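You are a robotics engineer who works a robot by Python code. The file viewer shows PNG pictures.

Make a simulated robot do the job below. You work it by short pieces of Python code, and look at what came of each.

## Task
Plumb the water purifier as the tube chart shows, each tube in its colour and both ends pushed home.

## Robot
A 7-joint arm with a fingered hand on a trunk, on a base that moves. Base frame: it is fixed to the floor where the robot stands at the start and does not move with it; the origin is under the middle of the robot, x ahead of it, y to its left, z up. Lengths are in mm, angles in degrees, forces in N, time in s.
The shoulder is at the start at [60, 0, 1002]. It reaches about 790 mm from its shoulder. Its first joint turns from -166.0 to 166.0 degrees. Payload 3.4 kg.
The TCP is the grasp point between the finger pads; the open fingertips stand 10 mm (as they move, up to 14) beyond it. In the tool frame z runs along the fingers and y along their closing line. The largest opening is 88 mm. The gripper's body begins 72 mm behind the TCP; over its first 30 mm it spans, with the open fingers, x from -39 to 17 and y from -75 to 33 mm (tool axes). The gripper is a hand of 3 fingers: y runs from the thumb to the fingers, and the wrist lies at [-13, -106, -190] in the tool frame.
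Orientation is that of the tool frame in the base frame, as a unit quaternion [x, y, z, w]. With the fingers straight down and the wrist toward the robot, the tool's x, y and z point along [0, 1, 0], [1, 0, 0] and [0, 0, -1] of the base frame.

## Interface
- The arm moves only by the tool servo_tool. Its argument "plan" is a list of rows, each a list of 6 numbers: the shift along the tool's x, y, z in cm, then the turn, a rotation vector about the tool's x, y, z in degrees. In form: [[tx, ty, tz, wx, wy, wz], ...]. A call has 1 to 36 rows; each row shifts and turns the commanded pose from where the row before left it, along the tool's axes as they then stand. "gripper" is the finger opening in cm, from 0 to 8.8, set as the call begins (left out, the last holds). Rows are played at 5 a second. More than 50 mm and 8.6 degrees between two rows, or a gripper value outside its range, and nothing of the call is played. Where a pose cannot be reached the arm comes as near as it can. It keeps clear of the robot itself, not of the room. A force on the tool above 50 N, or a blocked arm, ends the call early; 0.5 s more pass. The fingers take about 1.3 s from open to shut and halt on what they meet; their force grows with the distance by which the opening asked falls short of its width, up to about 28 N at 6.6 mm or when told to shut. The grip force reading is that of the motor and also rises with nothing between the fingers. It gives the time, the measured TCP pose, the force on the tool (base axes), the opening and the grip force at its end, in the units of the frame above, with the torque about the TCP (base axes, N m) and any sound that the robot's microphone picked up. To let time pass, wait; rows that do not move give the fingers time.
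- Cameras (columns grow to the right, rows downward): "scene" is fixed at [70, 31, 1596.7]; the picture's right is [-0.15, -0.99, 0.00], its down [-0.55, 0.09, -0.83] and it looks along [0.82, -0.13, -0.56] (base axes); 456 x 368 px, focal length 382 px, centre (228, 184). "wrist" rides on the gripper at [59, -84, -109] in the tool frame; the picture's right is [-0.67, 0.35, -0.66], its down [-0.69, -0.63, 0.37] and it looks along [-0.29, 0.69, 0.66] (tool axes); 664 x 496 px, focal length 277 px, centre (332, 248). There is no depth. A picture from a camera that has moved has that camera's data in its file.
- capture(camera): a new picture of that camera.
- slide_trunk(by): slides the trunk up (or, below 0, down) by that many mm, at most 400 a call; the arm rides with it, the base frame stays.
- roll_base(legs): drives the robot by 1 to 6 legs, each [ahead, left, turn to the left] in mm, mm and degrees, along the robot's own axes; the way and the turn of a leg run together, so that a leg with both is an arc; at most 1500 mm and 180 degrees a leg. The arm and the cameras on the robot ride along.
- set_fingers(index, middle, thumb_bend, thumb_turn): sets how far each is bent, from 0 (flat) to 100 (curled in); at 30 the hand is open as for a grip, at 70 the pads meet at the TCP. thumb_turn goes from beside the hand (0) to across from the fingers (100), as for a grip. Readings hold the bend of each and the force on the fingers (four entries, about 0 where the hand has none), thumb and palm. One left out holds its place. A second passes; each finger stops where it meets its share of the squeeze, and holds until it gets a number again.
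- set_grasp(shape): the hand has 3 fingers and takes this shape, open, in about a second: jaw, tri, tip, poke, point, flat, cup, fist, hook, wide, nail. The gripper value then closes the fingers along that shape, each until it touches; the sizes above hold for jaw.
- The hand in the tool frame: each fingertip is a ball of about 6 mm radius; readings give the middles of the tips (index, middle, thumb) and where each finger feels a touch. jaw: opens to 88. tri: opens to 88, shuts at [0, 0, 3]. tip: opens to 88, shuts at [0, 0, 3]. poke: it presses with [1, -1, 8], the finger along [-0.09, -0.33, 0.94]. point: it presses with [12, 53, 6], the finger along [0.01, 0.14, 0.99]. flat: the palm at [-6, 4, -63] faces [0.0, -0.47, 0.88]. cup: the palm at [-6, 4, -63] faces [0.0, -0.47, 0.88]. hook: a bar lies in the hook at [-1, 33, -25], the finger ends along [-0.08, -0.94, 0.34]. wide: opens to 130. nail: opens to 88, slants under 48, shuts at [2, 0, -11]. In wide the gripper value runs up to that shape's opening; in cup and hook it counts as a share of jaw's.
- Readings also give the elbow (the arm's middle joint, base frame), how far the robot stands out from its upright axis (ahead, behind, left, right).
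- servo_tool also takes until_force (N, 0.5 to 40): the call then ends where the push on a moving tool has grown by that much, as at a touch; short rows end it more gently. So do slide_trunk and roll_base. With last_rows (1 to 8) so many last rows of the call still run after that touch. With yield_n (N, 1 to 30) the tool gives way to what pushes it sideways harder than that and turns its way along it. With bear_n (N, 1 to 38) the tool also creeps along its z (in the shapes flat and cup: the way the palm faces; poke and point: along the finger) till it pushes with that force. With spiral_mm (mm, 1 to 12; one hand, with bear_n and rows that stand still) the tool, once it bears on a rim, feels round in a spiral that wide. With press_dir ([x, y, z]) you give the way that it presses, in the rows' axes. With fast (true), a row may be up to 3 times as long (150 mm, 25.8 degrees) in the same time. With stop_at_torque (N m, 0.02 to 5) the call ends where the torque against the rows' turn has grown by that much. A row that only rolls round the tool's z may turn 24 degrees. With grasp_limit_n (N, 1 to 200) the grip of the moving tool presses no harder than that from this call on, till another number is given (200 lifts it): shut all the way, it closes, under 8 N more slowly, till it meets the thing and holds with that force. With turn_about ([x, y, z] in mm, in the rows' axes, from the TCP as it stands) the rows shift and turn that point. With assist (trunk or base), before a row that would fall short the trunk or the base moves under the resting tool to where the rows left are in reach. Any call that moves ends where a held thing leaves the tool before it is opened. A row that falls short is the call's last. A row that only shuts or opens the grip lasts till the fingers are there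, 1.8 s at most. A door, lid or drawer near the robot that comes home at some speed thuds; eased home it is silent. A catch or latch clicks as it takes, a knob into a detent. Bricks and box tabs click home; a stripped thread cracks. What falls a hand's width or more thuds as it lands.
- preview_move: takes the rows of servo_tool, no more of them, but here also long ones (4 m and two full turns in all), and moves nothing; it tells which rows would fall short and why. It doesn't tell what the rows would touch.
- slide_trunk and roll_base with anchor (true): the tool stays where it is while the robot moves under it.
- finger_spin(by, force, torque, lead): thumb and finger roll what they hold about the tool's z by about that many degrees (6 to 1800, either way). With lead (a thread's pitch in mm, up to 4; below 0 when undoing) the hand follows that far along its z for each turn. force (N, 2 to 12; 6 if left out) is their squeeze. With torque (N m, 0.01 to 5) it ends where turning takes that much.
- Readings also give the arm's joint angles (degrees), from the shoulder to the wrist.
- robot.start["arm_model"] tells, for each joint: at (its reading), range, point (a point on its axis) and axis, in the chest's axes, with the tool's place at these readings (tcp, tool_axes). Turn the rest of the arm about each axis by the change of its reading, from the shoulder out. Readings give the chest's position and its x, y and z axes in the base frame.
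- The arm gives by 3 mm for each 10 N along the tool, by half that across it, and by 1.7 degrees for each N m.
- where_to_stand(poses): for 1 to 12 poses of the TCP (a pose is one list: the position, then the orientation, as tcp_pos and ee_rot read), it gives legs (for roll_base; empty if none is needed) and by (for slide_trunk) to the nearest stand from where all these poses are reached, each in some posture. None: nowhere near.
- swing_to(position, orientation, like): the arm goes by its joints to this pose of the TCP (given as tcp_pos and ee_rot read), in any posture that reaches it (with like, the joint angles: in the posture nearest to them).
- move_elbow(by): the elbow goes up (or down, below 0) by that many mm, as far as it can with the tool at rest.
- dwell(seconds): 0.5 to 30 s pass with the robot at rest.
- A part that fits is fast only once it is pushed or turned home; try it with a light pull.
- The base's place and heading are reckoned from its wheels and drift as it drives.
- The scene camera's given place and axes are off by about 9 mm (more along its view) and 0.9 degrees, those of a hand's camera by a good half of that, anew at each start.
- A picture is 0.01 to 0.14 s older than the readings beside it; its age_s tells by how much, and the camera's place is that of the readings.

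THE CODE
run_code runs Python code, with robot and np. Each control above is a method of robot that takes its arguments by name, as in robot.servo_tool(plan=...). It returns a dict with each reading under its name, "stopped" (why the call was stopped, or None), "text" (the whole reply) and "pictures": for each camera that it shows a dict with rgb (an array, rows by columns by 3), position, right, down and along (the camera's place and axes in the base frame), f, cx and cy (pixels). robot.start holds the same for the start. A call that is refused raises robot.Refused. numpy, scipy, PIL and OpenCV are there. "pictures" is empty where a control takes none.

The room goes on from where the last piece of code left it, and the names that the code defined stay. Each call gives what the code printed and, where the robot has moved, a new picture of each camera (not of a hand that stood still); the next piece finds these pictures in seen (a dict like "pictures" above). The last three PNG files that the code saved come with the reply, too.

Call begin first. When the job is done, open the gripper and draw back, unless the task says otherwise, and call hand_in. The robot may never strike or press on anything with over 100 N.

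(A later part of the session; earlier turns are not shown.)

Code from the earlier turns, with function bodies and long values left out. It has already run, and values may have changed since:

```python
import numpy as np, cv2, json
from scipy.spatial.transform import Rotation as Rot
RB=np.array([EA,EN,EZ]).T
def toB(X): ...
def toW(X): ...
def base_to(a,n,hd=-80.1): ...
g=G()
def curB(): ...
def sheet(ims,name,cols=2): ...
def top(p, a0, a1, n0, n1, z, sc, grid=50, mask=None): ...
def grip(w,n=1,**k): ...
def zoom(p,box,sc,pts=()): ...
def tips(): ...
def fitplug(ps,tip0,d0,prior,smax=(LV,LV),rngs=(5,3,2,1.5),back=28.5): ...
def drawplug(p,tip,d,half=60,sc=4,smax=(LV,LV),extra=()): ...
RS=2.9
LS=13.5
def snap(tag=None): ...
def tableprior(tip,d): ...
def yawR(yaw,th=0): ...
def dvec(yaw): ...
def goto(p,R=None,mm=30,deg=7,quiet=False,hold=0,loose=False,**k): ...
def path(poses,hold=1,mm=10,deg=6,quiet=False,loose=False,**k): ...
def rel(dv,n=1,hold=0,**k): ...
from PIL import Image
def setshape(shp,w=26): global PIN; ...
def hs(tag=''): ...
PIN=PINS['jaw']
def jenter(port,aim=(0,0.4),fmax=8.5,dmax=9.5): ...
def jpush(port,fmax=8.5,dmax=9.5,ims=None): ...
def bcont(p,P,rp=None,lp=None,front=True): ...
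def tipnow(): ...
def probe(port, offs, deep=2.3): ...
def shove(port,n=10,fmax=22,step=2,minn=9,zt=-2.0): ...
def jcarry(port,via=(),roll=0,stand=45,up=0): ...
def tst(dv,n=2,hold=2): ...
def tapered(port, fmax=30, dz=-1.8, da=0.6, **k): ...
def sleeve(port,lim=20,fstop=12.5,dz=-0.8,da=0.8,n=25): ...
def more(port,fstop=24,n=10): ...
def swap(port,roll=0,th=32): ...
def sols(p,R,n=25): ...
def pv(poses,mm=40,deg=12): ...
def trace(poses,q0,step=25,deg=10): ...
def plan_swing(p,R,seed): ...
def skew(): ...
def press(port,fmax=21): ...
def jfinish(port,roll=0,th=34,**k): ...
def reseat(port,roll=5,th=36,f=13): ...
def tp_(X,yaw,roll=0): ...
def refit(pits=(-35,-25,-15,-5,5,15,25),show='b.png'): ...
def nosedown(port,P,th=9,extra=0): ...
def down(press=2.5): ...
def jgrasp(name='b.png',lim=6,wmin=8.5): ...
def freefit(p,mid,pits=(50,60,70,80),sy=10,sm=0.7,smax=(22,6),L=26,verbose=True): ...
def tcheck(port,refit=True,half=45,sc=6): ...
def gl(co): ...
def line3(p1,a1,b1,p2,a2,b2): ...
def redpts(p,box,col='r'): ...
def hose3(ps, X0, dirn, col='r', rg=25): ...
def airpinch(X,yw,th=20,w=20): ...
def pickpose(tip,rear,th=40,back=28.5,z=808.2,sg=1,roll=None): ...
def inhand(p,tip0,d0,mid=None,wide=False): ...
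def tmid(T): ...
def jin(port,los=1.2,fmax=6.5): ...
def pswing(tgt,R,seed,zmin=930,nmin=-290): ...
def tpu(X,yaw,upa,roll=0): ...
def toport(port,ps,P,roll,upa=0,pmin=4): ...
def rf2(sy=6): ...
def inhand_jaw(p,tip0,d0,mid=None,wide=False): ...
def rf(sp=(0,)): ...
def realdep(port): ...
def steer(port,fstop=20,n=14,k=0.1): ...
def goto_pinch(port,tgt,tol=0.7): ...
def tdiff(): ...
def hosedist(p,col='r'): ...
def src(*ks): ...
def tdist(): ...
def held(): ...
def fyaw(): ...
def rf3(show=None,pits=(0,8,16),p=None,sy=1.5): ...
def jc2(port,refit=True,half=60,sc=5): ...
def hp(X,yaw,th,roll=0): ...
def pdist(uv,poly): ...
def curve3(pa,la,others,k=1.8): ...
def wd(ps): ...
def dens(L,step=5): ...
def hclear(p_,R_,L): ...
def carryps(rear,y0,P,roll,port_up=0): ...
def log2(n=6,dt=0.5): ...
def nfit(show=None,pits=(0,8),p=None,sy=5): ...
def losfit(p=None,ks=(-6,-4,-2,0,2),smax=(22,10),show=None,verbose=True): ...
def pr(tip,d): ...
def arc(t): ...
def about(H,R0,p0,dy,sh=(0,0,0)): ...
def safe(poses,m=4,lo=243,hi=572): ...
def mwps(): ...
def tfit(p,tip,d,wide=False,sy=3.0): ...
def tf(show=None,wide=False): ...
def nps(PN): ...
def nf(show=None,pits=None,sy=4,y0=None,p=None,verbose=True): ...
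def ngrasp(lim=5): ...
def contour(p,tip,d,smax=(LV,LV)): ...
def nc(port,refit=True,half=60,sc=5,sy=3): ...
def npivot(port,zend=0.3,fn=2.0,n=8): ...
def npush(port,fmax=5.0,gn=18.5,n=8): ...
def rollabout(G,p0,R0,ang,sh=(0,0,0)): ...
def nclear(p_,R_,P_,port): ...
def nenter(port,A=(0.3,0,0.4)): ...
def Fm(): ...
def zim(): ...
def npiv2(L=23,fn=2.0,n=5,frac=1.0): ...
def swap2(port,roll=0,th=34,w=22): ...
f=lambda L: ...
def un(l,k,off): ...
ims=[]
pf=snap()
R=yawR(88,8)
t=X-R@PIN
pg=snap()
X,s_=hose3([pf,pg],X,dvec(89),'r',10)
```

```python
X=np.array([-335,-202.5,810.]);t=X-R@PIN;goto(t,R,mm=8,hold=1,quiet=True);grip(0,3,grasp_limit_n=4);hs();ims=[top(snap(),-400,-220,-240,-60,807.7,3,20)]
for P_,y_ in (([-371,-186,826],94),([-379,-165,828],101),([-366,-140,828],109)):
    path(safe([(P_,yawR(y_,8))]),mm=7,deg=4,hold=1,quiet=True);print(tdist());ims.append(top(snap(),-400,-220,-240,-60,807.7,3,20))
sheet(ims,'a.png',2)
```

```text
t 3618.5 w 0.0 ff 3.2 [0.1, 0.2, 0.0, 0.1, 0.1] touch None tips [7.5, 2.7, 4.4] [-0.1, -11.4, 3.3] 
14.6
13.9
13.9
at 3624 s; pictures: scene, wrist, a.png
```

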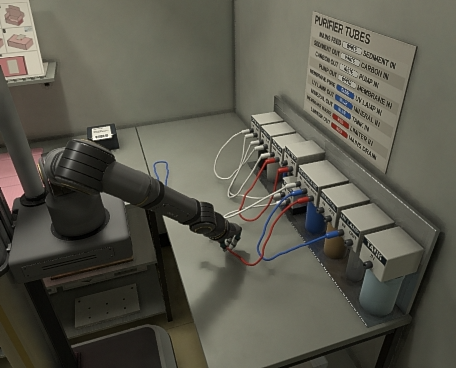

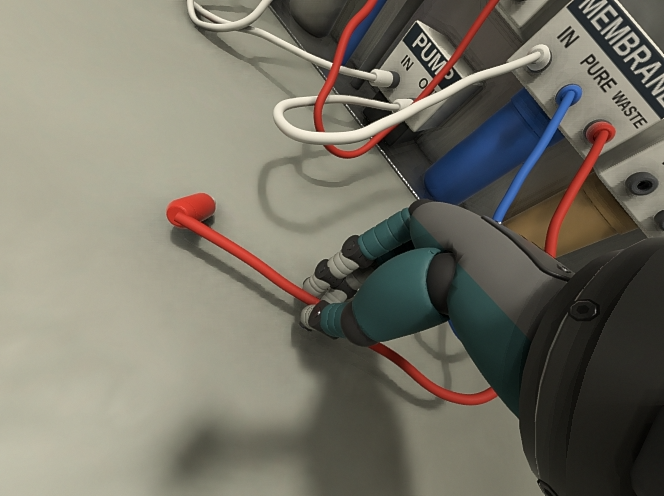

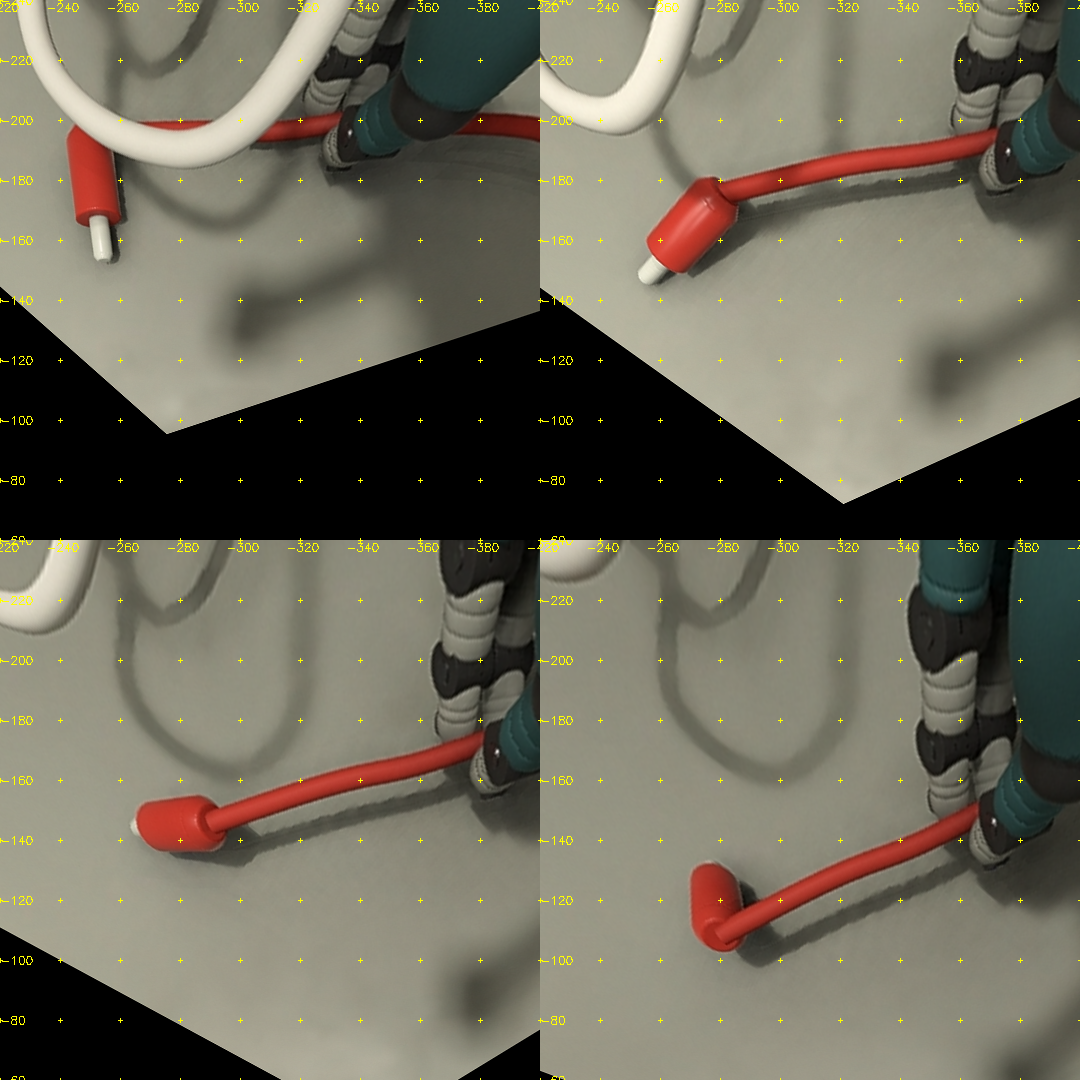

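```python
def fpos(i=1):
    t,R=curB();return t+R@np.array(g.r['fingertips'][i])
def wopen(w,step=8):
    # change the opening, keeping the fingers (not the thumb) where they are
    w0=tdist()-12.5
    for ww in np.linspace(w0,w,int(abs(w-w0)/step)+2)[1:]:
        y0=g.r['fingertips'][1][1];R=curB()[1];rel(-R[:,1]*(6.7+ww/2-y0),1,1,gripper=ww/10,grasp_limit_n=200)
ims=[]
path(safe([([-356,-126,822],yawR(112,8)),([-354,-122,812.5],yawR(113,6))]),mm=5,deg=4,hold=1,quiet=True);ims.append(top(snap(),-400,-220,-200,-20,807.7,3,20));print(fpos(),fpos(0),fpos(2))
wopen(8);ims.append(top(snap(),-400,-220,-200,-20,807.7,3,20));print(fpos())
wopen(30);ims.append(top(snap(),-400,-220,-200,-20,807.7,3,20));print(fpos())
sheet(ims,'a.png',3)
```

```text
[-356.4 -127.2  807.3] [-342.8 -121.5  809.5] [-356.  -112.   810.7]
[-358.4 -127.   807.2]
[-358.9 -125.8  806.8]
at 3629 s; pictures: scene, wrist, a.png
```

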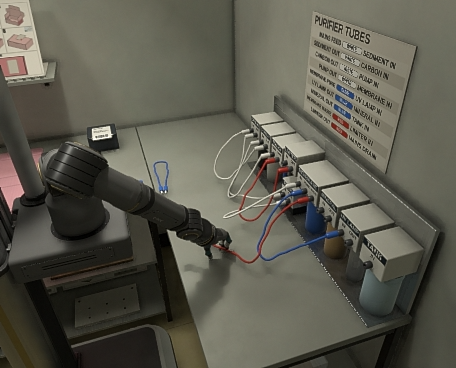

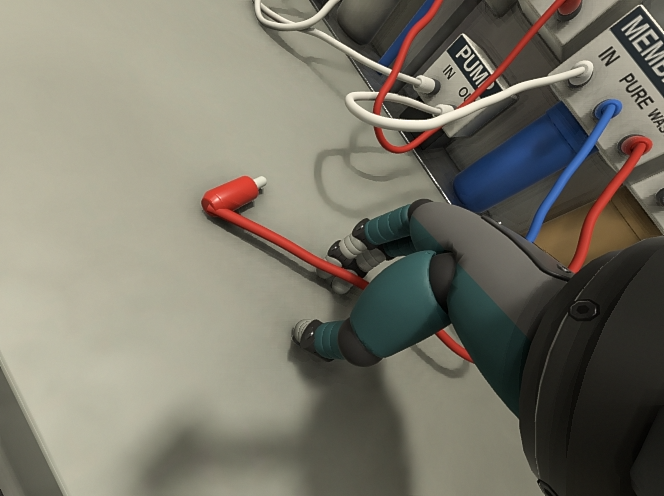

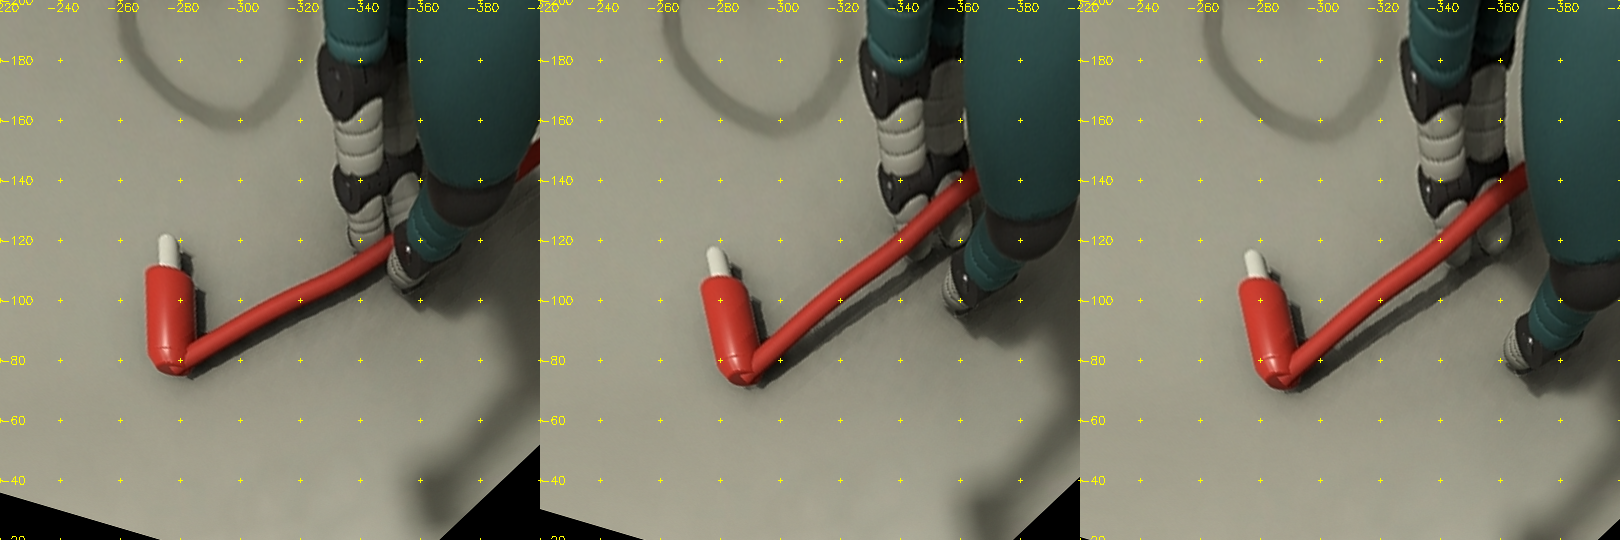

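```python
def fto(X,yaw,th=8,mm=5,deg=4):
    # bring the middle fingertip to X with the hand at this yaw
    f_=np.array(g.r['fingertips'][1]);X0=fpos();R0=curB()[1];R1=yawR(yaw,th);rv=Rot.from_matrix(R0.T@R1).as_rotvec();n=int(max(np.linalg.norm(X-X0)/mm,np.degrees(np.linalg.norm(rv))/deg))+1;ps=[]
    for t in np.arange(1,n+1)/n:
        Rt=R0@Rot.from_rotvec(rv*t).as_matrix();ps.append((X0+(np.array(X)-X0)*t-Rt@f_,Rt))
    path(safe(ps),mm=30,deg=8,hold=1,quiet=True);print('mid',fpos(),'q',np.round(g.r['joint angles']))
ims=[]
rel([0,0,1],1,0);wopen(64);ims.append(top(snap(),-400,-220,-200,-20,807.7,3,20));print(fpos(),fpos(2))
fto([-355,-123,808],72,8);ims.append(top(snap(),-400,-220,-200,-20,807.7,3,20))
fto([-327,-103,808],72,8);ims.append(top(snap(),-400,-220,-200,-20,807.7,3,20))
sheet(ims,'a.png',3)
```

```text
[-360.9 -120.2  809.9] [-385.6  -49.   811.6]
mid [-353.8 -121.7  807.1] q [ 56.  41.  33. 143.   5. -34. -22.]
Traceback (most recent call last):
  File "code480", line 10, in <module>
    fto([-327,-103,808],72,8);ims.append(top(snap(),-400,-220,-200,-20,807.7,3,20))
    ~~~^^^^^^^^^^^^^^^^^^^^^^
  File "code480", line 6, in fto
    path(safe(ps),mm=30,deg=8,hold=1,quiet=True);print('mid',fpos(),'q',np.round(g.r['joint angles']))
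         ~~~~^^^^
  File "code413", line 8, in safe
    if min(w)<min(lo,w0-1) or max(w)>max(hi,w0+1): raise Short('wrist distance %s'%w)
                                                   ^^^^^^^^^^^^^^^^^^^^^^^^^^^^^^^^^^
Short: wrist distance [248, 247, 246, 245, 243, 242, 241, 240, 239, 238, 237, 236, 235, 234, 232, 231, 230, 229, 228, 227, 226]
at 3636 s; pictures: scene, wrist
```

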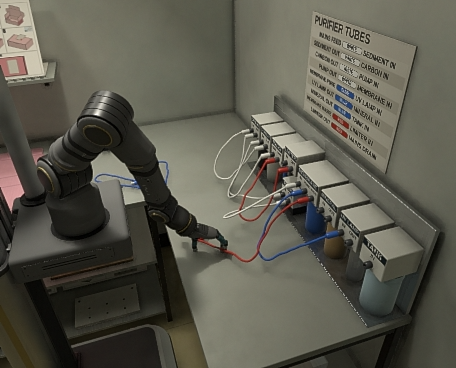

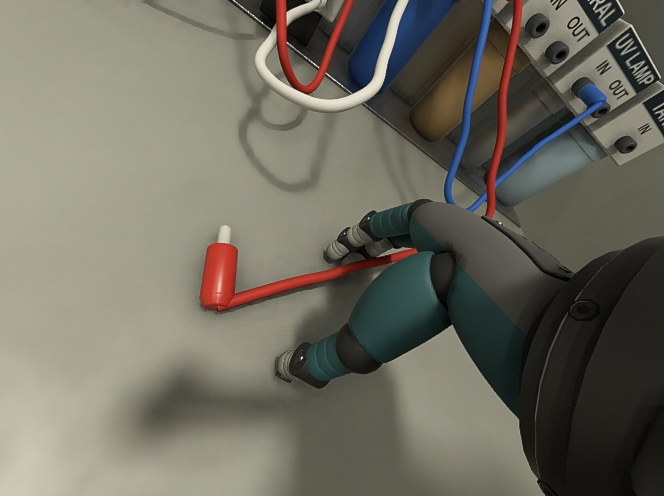

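```python
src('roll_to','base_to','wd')
rel([0,0,2.5],1,1);f0=fpos();b0=curB()
g.r=robot.roll_base(legs=[base_to(-265,345)],anchor=True);print(g.r['stopped'],fpos()-f0,wd([curB()]),np.round(g.r['joint angles']))
ims.append(top(snap(),-400,-220,-200,-20,807.7,3,20));sheet(ims[-3:],'a.png',3)
```

```text
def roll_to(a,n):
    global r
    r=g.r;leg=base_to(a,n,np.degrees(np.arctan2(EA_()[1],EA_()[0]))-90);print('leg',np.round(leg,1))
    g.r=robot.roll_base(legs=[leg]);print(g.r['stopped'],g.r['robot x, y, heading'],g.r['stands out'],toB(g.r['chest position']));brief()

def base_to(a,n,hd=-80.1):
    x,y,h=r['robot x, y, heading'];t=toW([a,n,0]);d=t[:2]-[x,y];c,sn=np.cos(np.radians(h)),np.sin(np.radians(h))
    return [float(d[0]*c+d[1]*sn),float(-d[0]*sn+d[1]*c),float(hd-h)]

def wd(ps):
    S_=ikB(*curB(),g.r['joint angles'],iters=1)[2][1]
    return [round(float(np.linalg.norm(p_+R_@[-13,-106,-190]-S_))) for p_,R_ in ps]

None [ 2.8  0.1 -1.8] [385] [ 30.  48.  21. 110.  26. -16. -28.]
at 3641 s; pictures: scene, wrist, a.png
```

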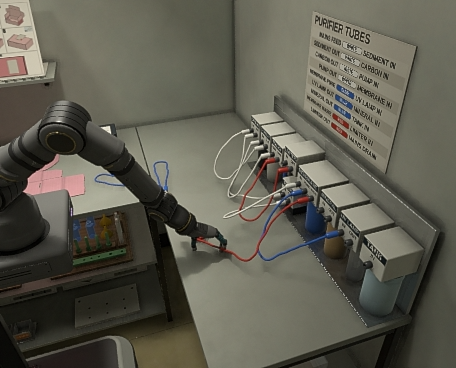

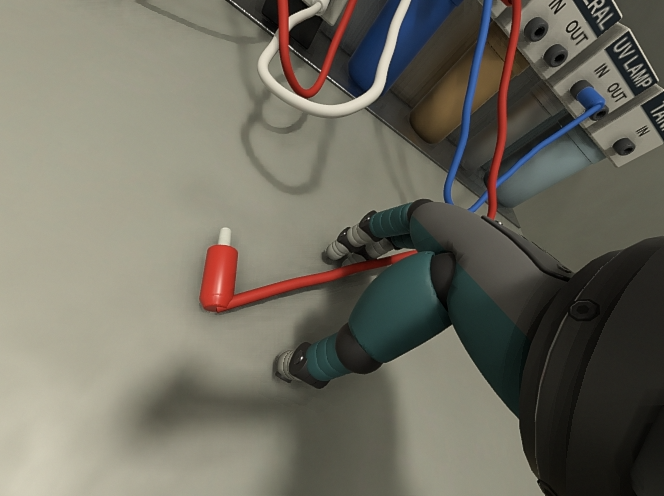

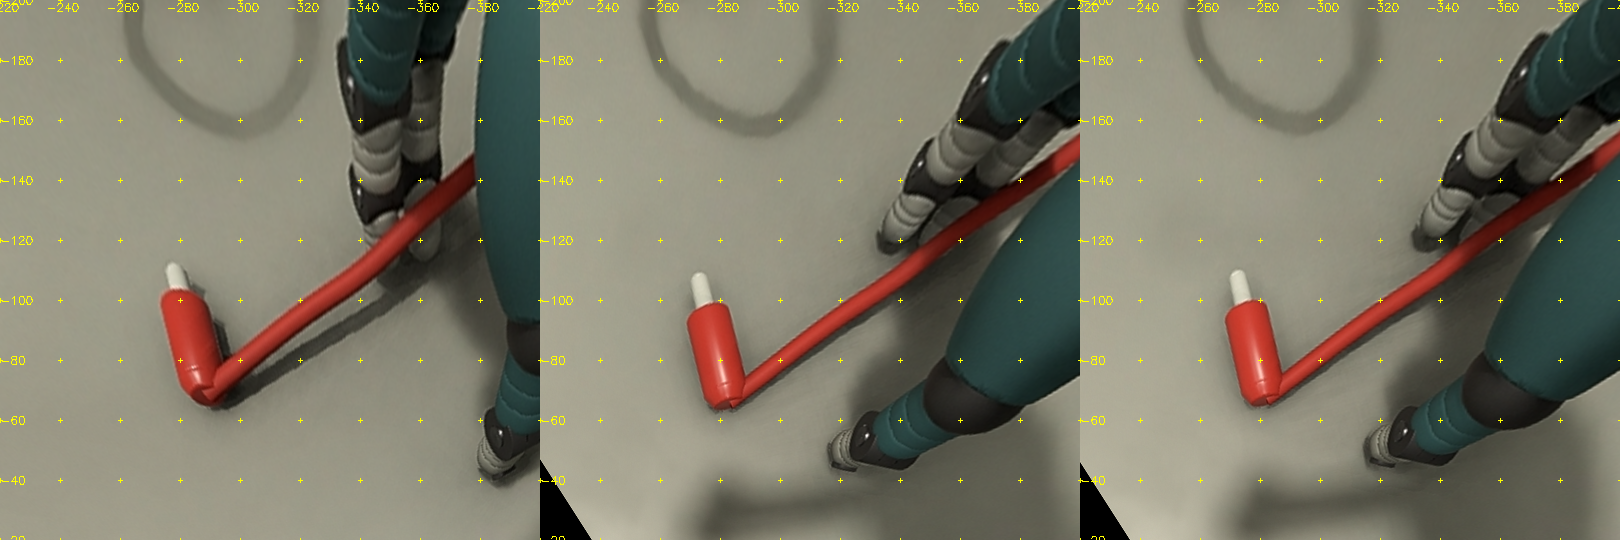

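```python
def base_to(a,n,hd=None):
    x,y,h=g.r['robot x, y, heading'];t=toW([a,n,0]);d=t[:2]-[x,y];c,sn=np.cos(np.radians(h)),np.sin(np.radians(h))
    if hd is None: hd=h
    return [float(d[0]*c+d[1]*sn),float(-d[0]*sn+d[1]*c),float(hd-h)]
print(toB(list(g.r['robot x, y, heading'][:2])+[0]),g.r['robot x, y, heading'])
ims=[]
fto([-335,-111,808],72,8);ims.append(top(snap(),-380,-200,-180,0,807.7,3,20))
fto([-318,-103,808],66,8);ims.append(top(snap(),-380,-200,-180,0,807.7,3,20))
sheet(ims,'a.png',3)
```

```text
[-266.   444.6    0. ] [879.5, 511.7, -80.4]
mid [-335.7 -110.3  809.7] q [ 28.  46.  21. 114.  28. -19. -28.]
mid [-318.9 -104.1  806.4] q [ 21.  45.  18. 116.  39. -22. -27.]
at 3644 s; pictures: scene, wrist, a.png
```

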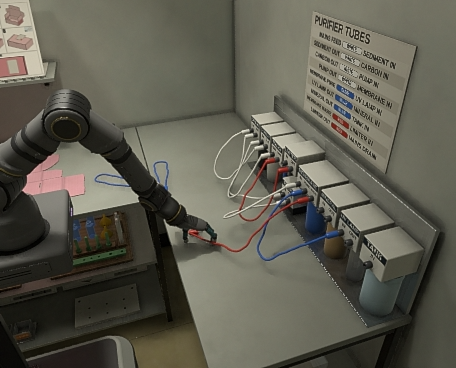

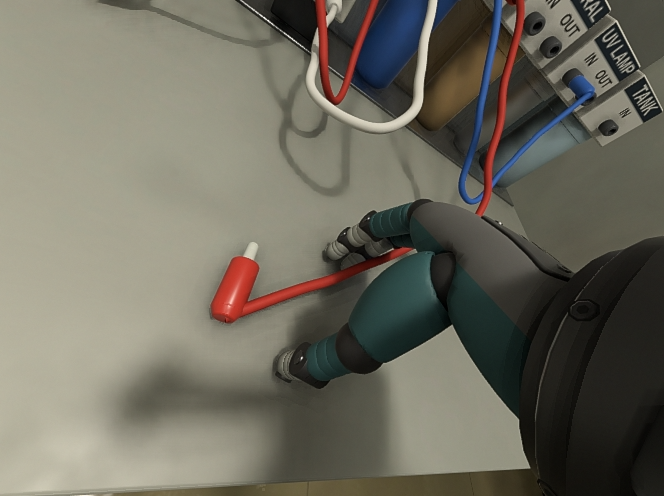

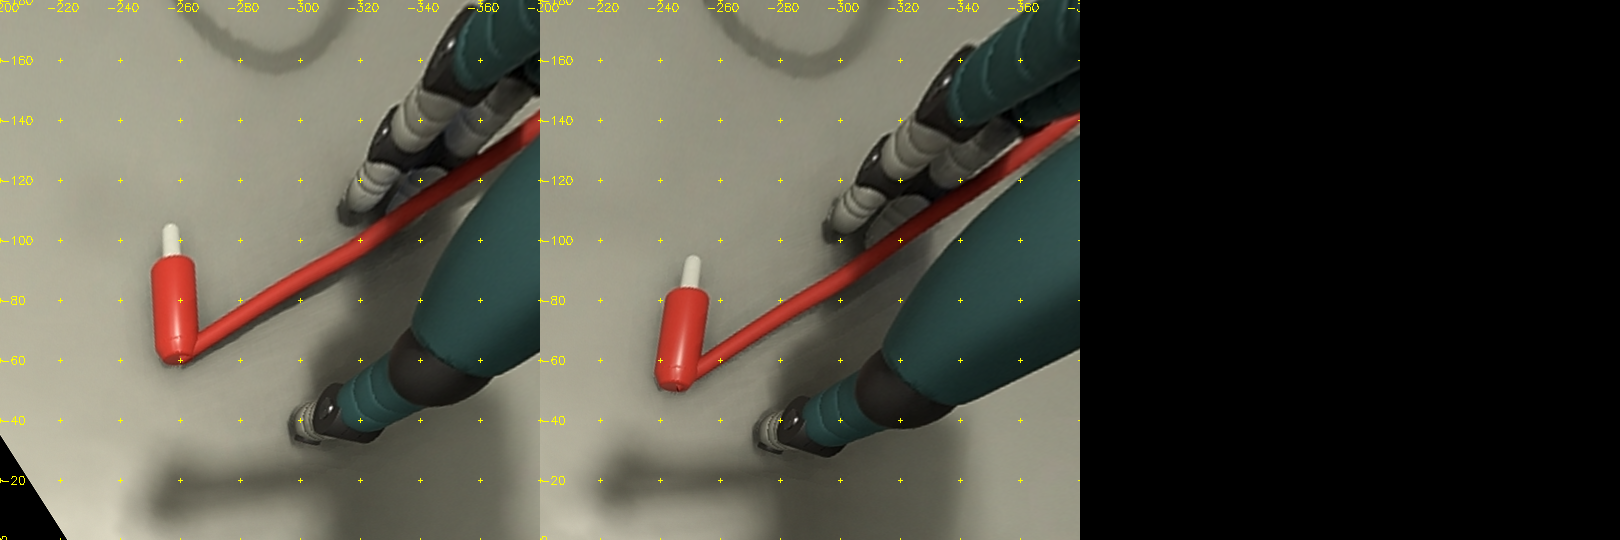

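```python
def wig(dv,n,amp=4):
    p0,R0=curB();dv=np.array(dv,float);ps=[]
    for i in range(n): ps+=[(p0+dv*(i+0.5)/n+[0,0,amp],R0),(p0+dv*(i+1)/n,R0)]
    path(safe(ps),mm=amp*0.7+1,hold=1,quiet=True);print(fpos(),np.array(g.r['force'])@RB)
ims=[]
rel([0,0,1.5],1,0);wig([14,-4,0],4,6);ims.append(top(snap(),-380,-200,-180,0,807.7,3,20))
wig([14,-4,0],4,6);ims.append(top(snap(),-380,-200,-180,0,807.7,3,20))
sheet(ims,'a.png',2)
```

```text
[-303.7 -107.8  809.2] [ 0.2 -0.3  0.2]
[-290.  -112.7  809.7] [-1.  -0.  -0.1]
at 3653 s; pictures: scene, wrist, a.png
```

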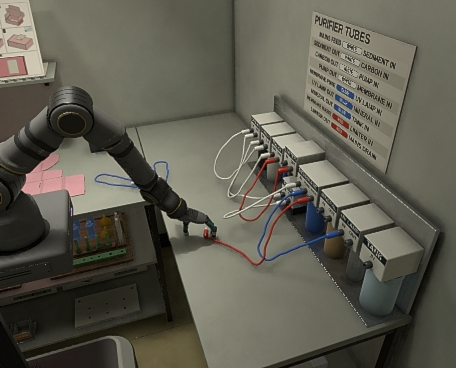

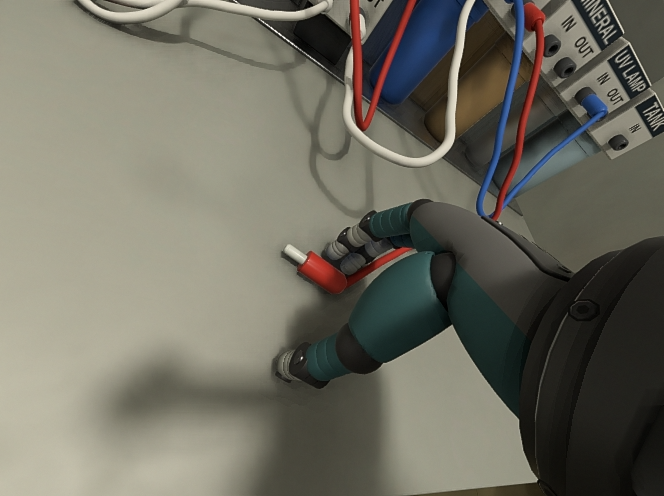

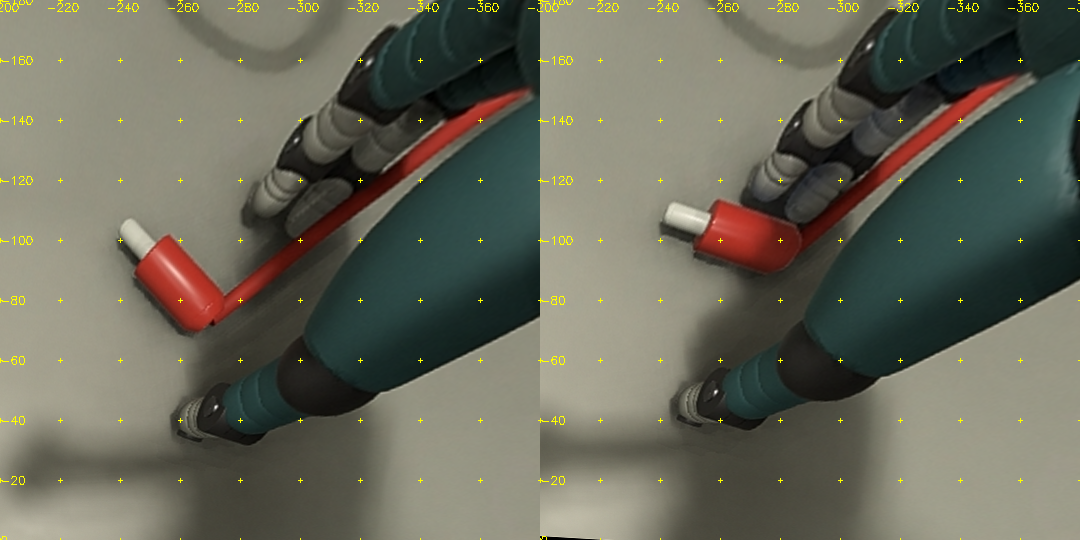

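```python
ims=[];f0=fpos()
fto(f0+[0,2,-0.5],54,9);ims.append(zoom(snap(),(220,190,420,390),3))
wopen(40);ims.append(zoom(snap(),(220,190,420,390),3));print(fpos(),fpos(2))
wopen(26,6);ims.append(zoom(snap(),(220,190,420,390),3));print(fpos(),fpos(2))
ims.append(top(snap(),-340,-220,-160,-40,807.7,5,20))
sheet(ims,'a.png',2)
```

```text
mid [-289.1 -110.2  807.8] q [  9.  46.  16. 112.  62. -29. -30.]
[-288.7 -106.3  807.3] [-252.1  -67.9  809.4]
[-286.3 -106.9  808.6] [-259.5  -81.3  810.6]
at 3661 s; pictures: scene, wrist, a.png
```

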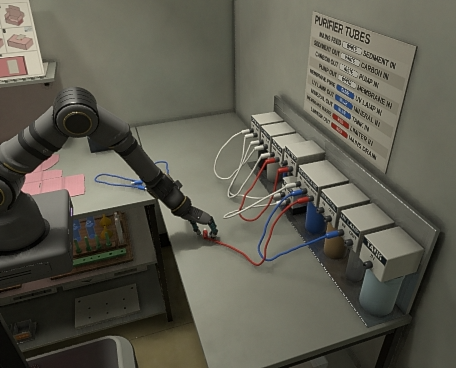

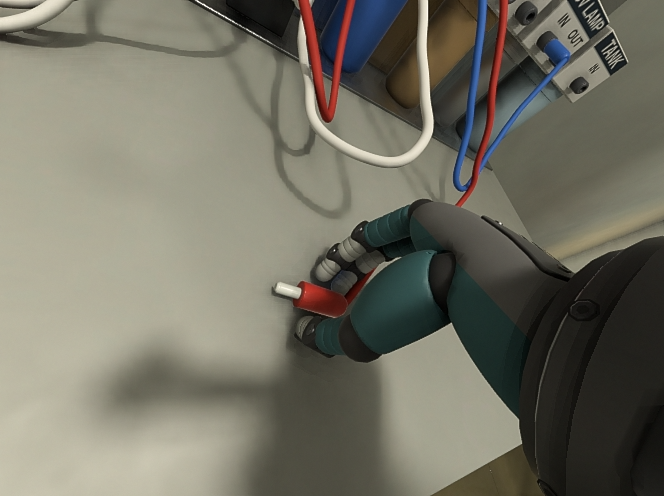

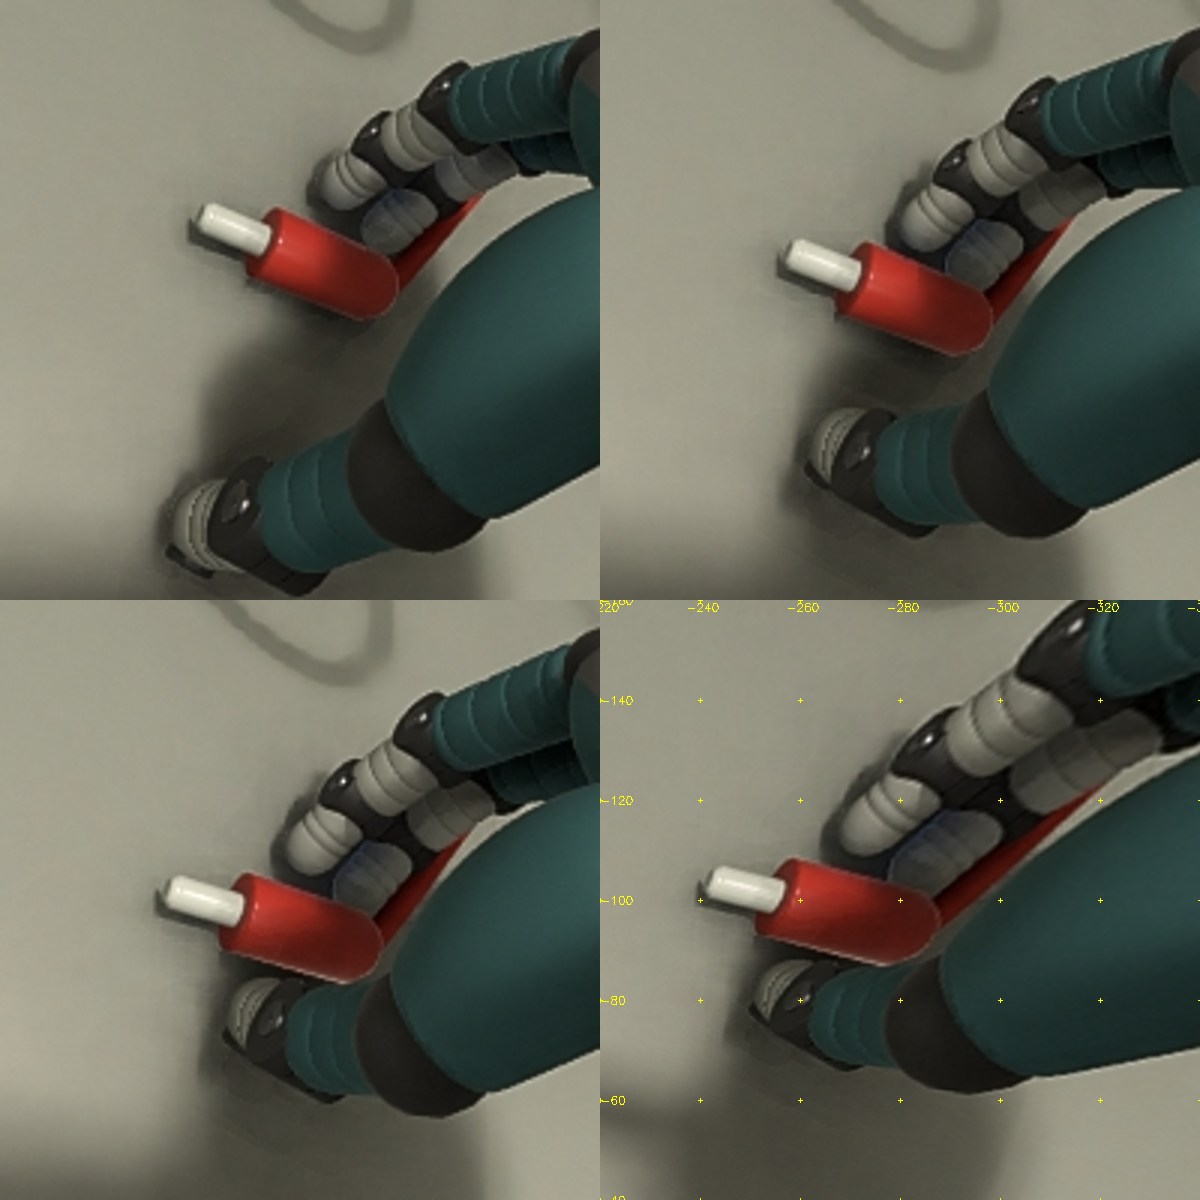

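```python
ims=[]
rel([0,0,-0.8],1,0);wopen(18,4);ims.append(zoom(snap(),(250,230,390,360),4));print(fpos(),fpos(2),tdist());f0=fpos()
fto([f0[0],f0[1],807.5],40,10,deg=3);ims.append(zoom(snap(),(250,230,390,360),4));print(fpos(),fpos(2),tdist())
pe=snap();ims.append(top(pe,-330,-220,-155,-50,807.7,5,20))
sheet(ims,'a.png',3)
```

```text
[-287.6 -103.4  808.6] [-266.5  -87.5  809.6] 25.4
mid [-285.6 -102.8  807.5] q [  6.  49.  15. 105.  78. -34. -33.]
[-285.6 -102.8  807.5] [-260.8  -90.5  808.9] 26.9
at 3666 s; pictures: scene, wrist, a.png
```

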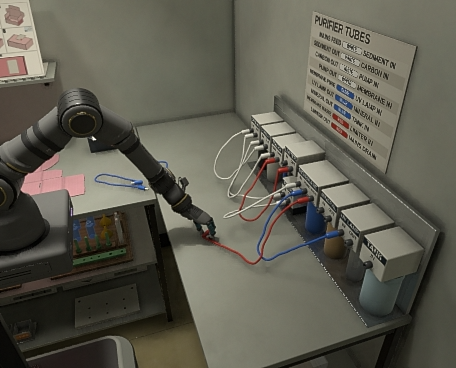

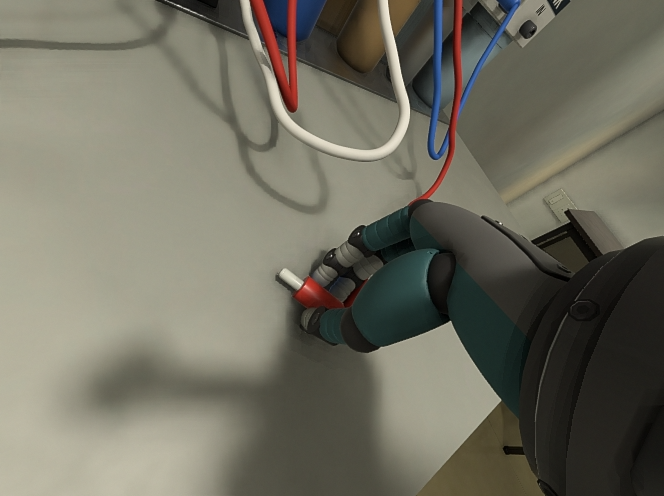

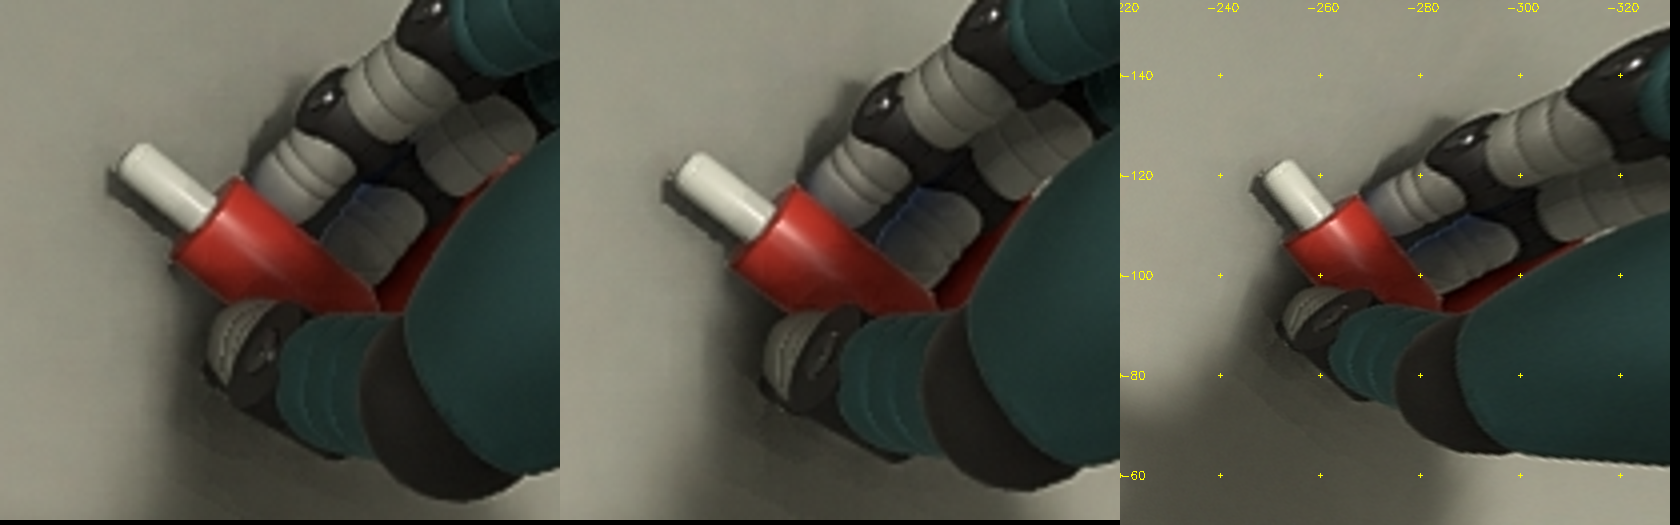

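```python
tp,d,c=fitplug([pe],np.array([-252.5,-122,807.7]),dvec(38),tableprior,smax=(22,8),rngs=(5,3,2,1.5));print(tp,d,c,np.degrees(np.arctan2(d[0],-d[1])))
pp,Rp=pickpose(tp,tp-d,11,25.5,sg=1);t0,R0=curB();print('offset in tool',R0.T@(pp-t0),np.degrees(Rot.from_matrix(R0.T@Rp).as_rotvec()))
print('s of tips',(tp-tips())@d,tips()[:,2])
Image.fromarray(drawplug(pe,tp,d,half=60,sc=5,smax=(22,8))).save('a.png')
import dis
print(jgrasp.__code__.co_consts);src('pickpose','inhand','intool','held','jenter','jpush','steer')
```

```text
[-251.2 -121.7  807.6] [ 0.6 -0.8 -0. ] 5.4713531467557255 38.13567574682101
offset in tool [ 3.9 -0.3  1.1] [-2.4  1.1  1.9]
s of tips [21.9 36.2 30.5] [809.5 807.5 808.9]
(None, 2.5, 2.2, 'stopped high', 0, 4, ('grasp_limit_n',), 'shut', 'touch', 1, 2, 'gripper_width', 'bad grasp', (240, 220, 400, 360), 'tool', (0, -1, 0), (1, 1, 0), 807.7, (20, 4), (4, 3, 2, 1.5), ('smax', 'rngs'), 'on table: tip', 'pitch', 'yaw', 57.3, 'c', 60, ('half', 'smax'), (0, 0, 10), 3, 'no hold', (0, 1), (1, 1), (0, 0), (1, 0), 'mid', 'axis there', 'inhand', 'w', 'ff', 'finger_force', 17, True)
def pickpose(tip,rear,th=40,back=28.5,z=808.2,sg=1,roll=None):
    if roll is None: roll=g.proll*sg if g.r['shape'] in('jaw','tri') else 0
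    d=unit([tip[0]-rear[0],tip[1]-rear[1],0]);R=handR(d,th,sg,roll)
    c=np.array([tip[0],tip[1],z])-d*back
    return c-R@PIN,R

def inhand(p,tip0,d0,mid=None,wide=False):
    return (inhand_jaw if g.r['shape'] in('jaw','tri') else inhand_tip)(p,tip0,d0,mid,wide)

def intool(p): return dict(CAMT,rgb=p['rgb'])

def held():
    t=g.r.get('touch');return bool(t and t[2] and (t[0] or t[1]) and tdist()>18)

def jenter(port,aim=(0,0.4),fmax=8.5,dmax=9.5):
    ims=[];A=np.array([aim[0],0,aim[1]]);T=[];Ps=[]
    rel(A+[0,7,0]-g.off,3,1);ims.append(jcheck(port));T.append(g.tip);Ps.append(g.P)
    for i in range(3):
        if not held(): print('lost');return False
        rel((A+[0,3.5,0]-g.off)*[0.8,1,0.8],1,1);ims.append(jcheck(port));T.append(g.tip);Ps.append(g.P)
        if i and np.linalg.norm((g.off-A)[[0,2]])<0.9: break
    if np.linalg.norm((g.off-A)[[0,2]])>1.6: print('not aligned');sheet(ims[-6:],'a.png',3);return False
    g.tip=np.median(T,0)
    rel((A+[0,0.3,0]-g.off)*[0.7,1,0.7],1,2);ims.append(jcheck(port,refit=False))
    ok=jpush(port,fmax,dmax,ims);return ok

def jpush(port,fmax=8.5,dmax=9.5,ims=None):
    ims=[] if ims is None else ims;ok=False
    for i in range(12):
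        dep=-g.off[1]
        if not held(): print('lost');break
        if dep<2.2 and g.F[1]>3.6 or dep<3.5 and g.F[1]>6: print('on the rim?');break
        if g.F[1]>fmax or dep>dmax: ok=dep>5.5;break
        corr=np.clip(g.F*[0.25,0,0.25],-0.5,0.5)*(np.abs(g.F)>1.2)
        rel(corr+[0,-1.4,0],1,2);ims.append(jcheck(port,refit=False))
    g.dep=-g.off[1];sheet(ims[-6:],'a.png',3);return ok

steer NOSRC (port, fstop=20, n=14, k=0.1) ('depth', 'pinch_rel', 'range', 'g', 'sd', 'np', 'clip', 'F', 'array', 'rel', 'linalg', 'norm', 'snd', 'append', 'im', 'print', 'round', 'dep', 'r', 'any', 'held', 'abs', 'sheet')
at 3666 s; pictures: a.png
```

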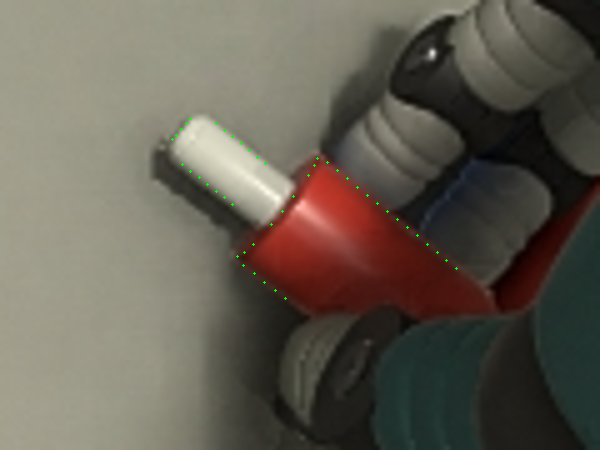

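```python
print(LS,RS,g.proll)
wopen(21,4);f0=fpos();fto([f0[0],f0[1]-1,807.7],20,11,deg=3);wopen(17.5,4)
pe=snap();tp,d,c=fitplug([pe],fpos()+curB()[1]@[34,-13,0]*[1,1,0]+[0,0,807.7-fpos()[2]],dvec(21),tableprior,smax=(22,8),rngs=(6,3,2,1.5));print(tp,d,c,np.degrees(np.arctan2(d[0],-d[1])))
pp,Rp=pickpose(tp,tp-d,11,25.5,sg=1);t0,R0=curB();print('offset in tool',R0.T@(pp-t0),np.degrees(Rot.from_matrix(R0.T@Rp).as_rotvec()))
print('s of tips',(tp-tips())@d,tips()[:,2],tdist())
Image.fromarray(drawplug(pe,tp,d,half=60,sc=5,smax=(22,8))).save('a.png')
```

```text
13.5 2.9 -2
mid [-283.9 -103.   808. ] q [  3.  54.  18.  97.  96. -48. -30.]
[-255.4 -132.2  807.7] [ 0.4 -0.9 -0. ] 3.170188115395198 24.28213364717057
offset in tool [4.5 0.9 1.2] [-0.8  0.  -4.9]
s of tips [24.3 38.2 28.1] [809.2 807.4 808.4] 31.7
at 3671 s; pictures: scene, wrist, a.png
```

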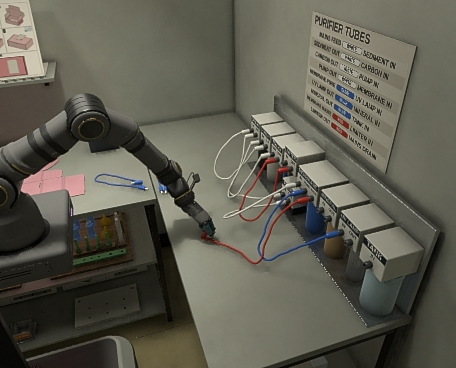

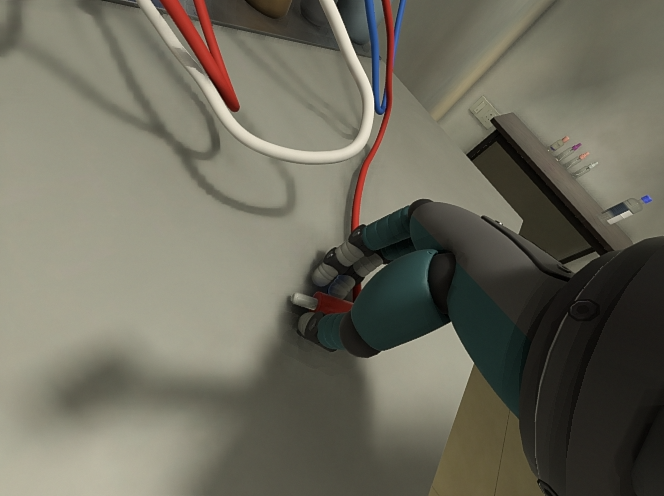

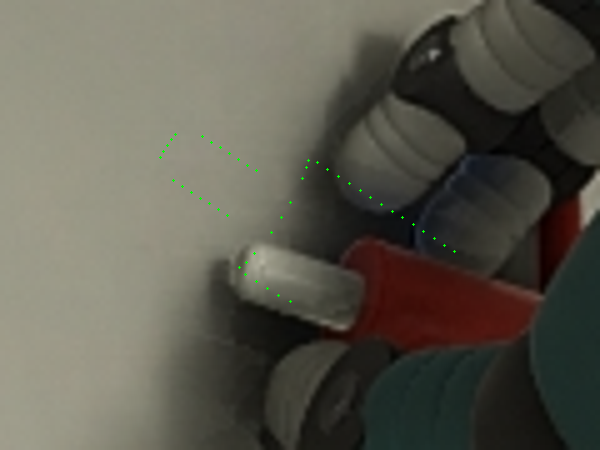

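```python
ims=[top(pe,-330,-220,-155,-50,807.7,5,20)]
wopen(22,5);f0=fpos();fto([f0[0],f0[1],807.7],36,11,deg=3);pe=snap();ims.append(top(pe,-330,-220,-155,-50,807.7,5,20));print(tdist())
sheet(ims,'a.png',2)
```

```text
mid [-283.8 -104.5  807.8] q [  5.  50.  16. 105.  82. -37. -31.]
35.4
at 3673 s; pictures: scene, wrist, a.png
```

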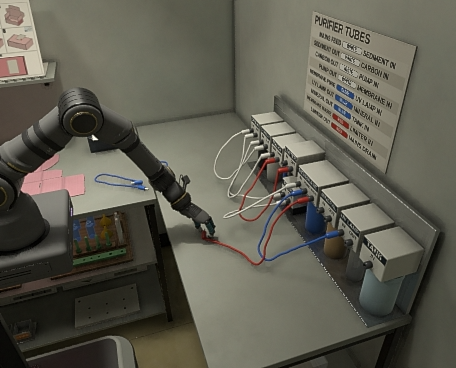

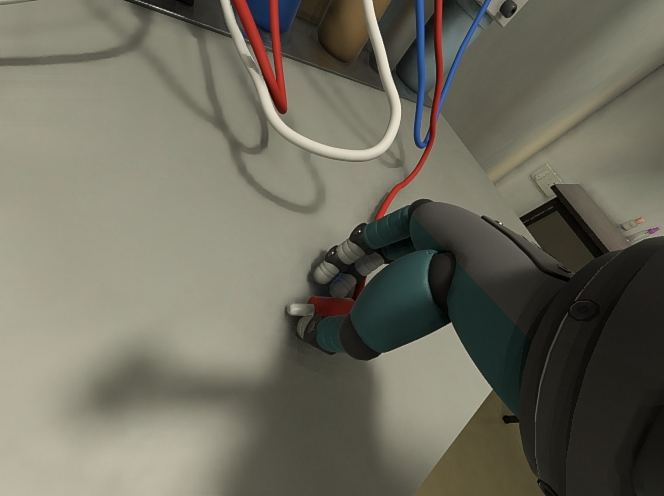

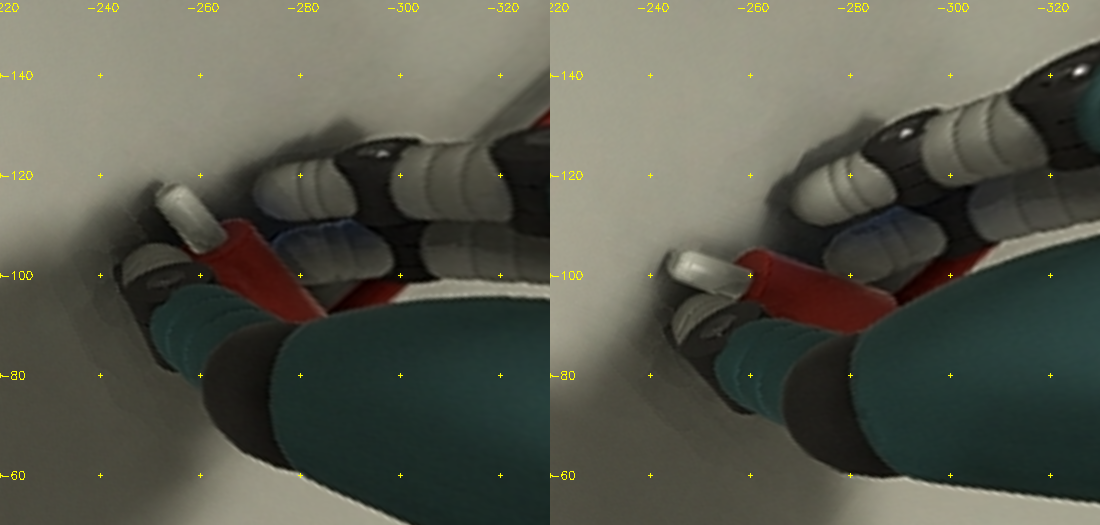

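```python
wopen(26,5);f0=fpos();fto([f0[0],f0[1],807.7],62,11,deg=3);pe=snap();ims=[top(pe,-330,-220,-155,-50,807.7,5,20)];print(tdist())
tp,d,c=fitplug([pe],np.array([-245,-102,807.7]),dvec(72),tableprior,smax=(22,8),rngs=(6,3,2,1.5));print(tp,d,c,np.degrees(np.arctan2(d[0],-d[1])))
print('s of tips',(tp-tips())@d,tips()[:,2],tdist())
ims.append(drawplug(pe,tp,d,half=60,sc=5,smax=(22,8)));sheet(ims,'a.png',2)
```

```text
mid [-282.1 -102.2  808.5] q [ 14.  47.  16. 112.  44. -24. -22.]
37.7
[-248.6 -103.9  807.7] [ 0.9 -0.5 -0. ] 12.312045261658108 59.07656568653567
s of tips [15.1 29.6 25.1] [810.6 808.5 809.2] 37.7
at 3676 s; pictures: scene, wrist, a.png
```

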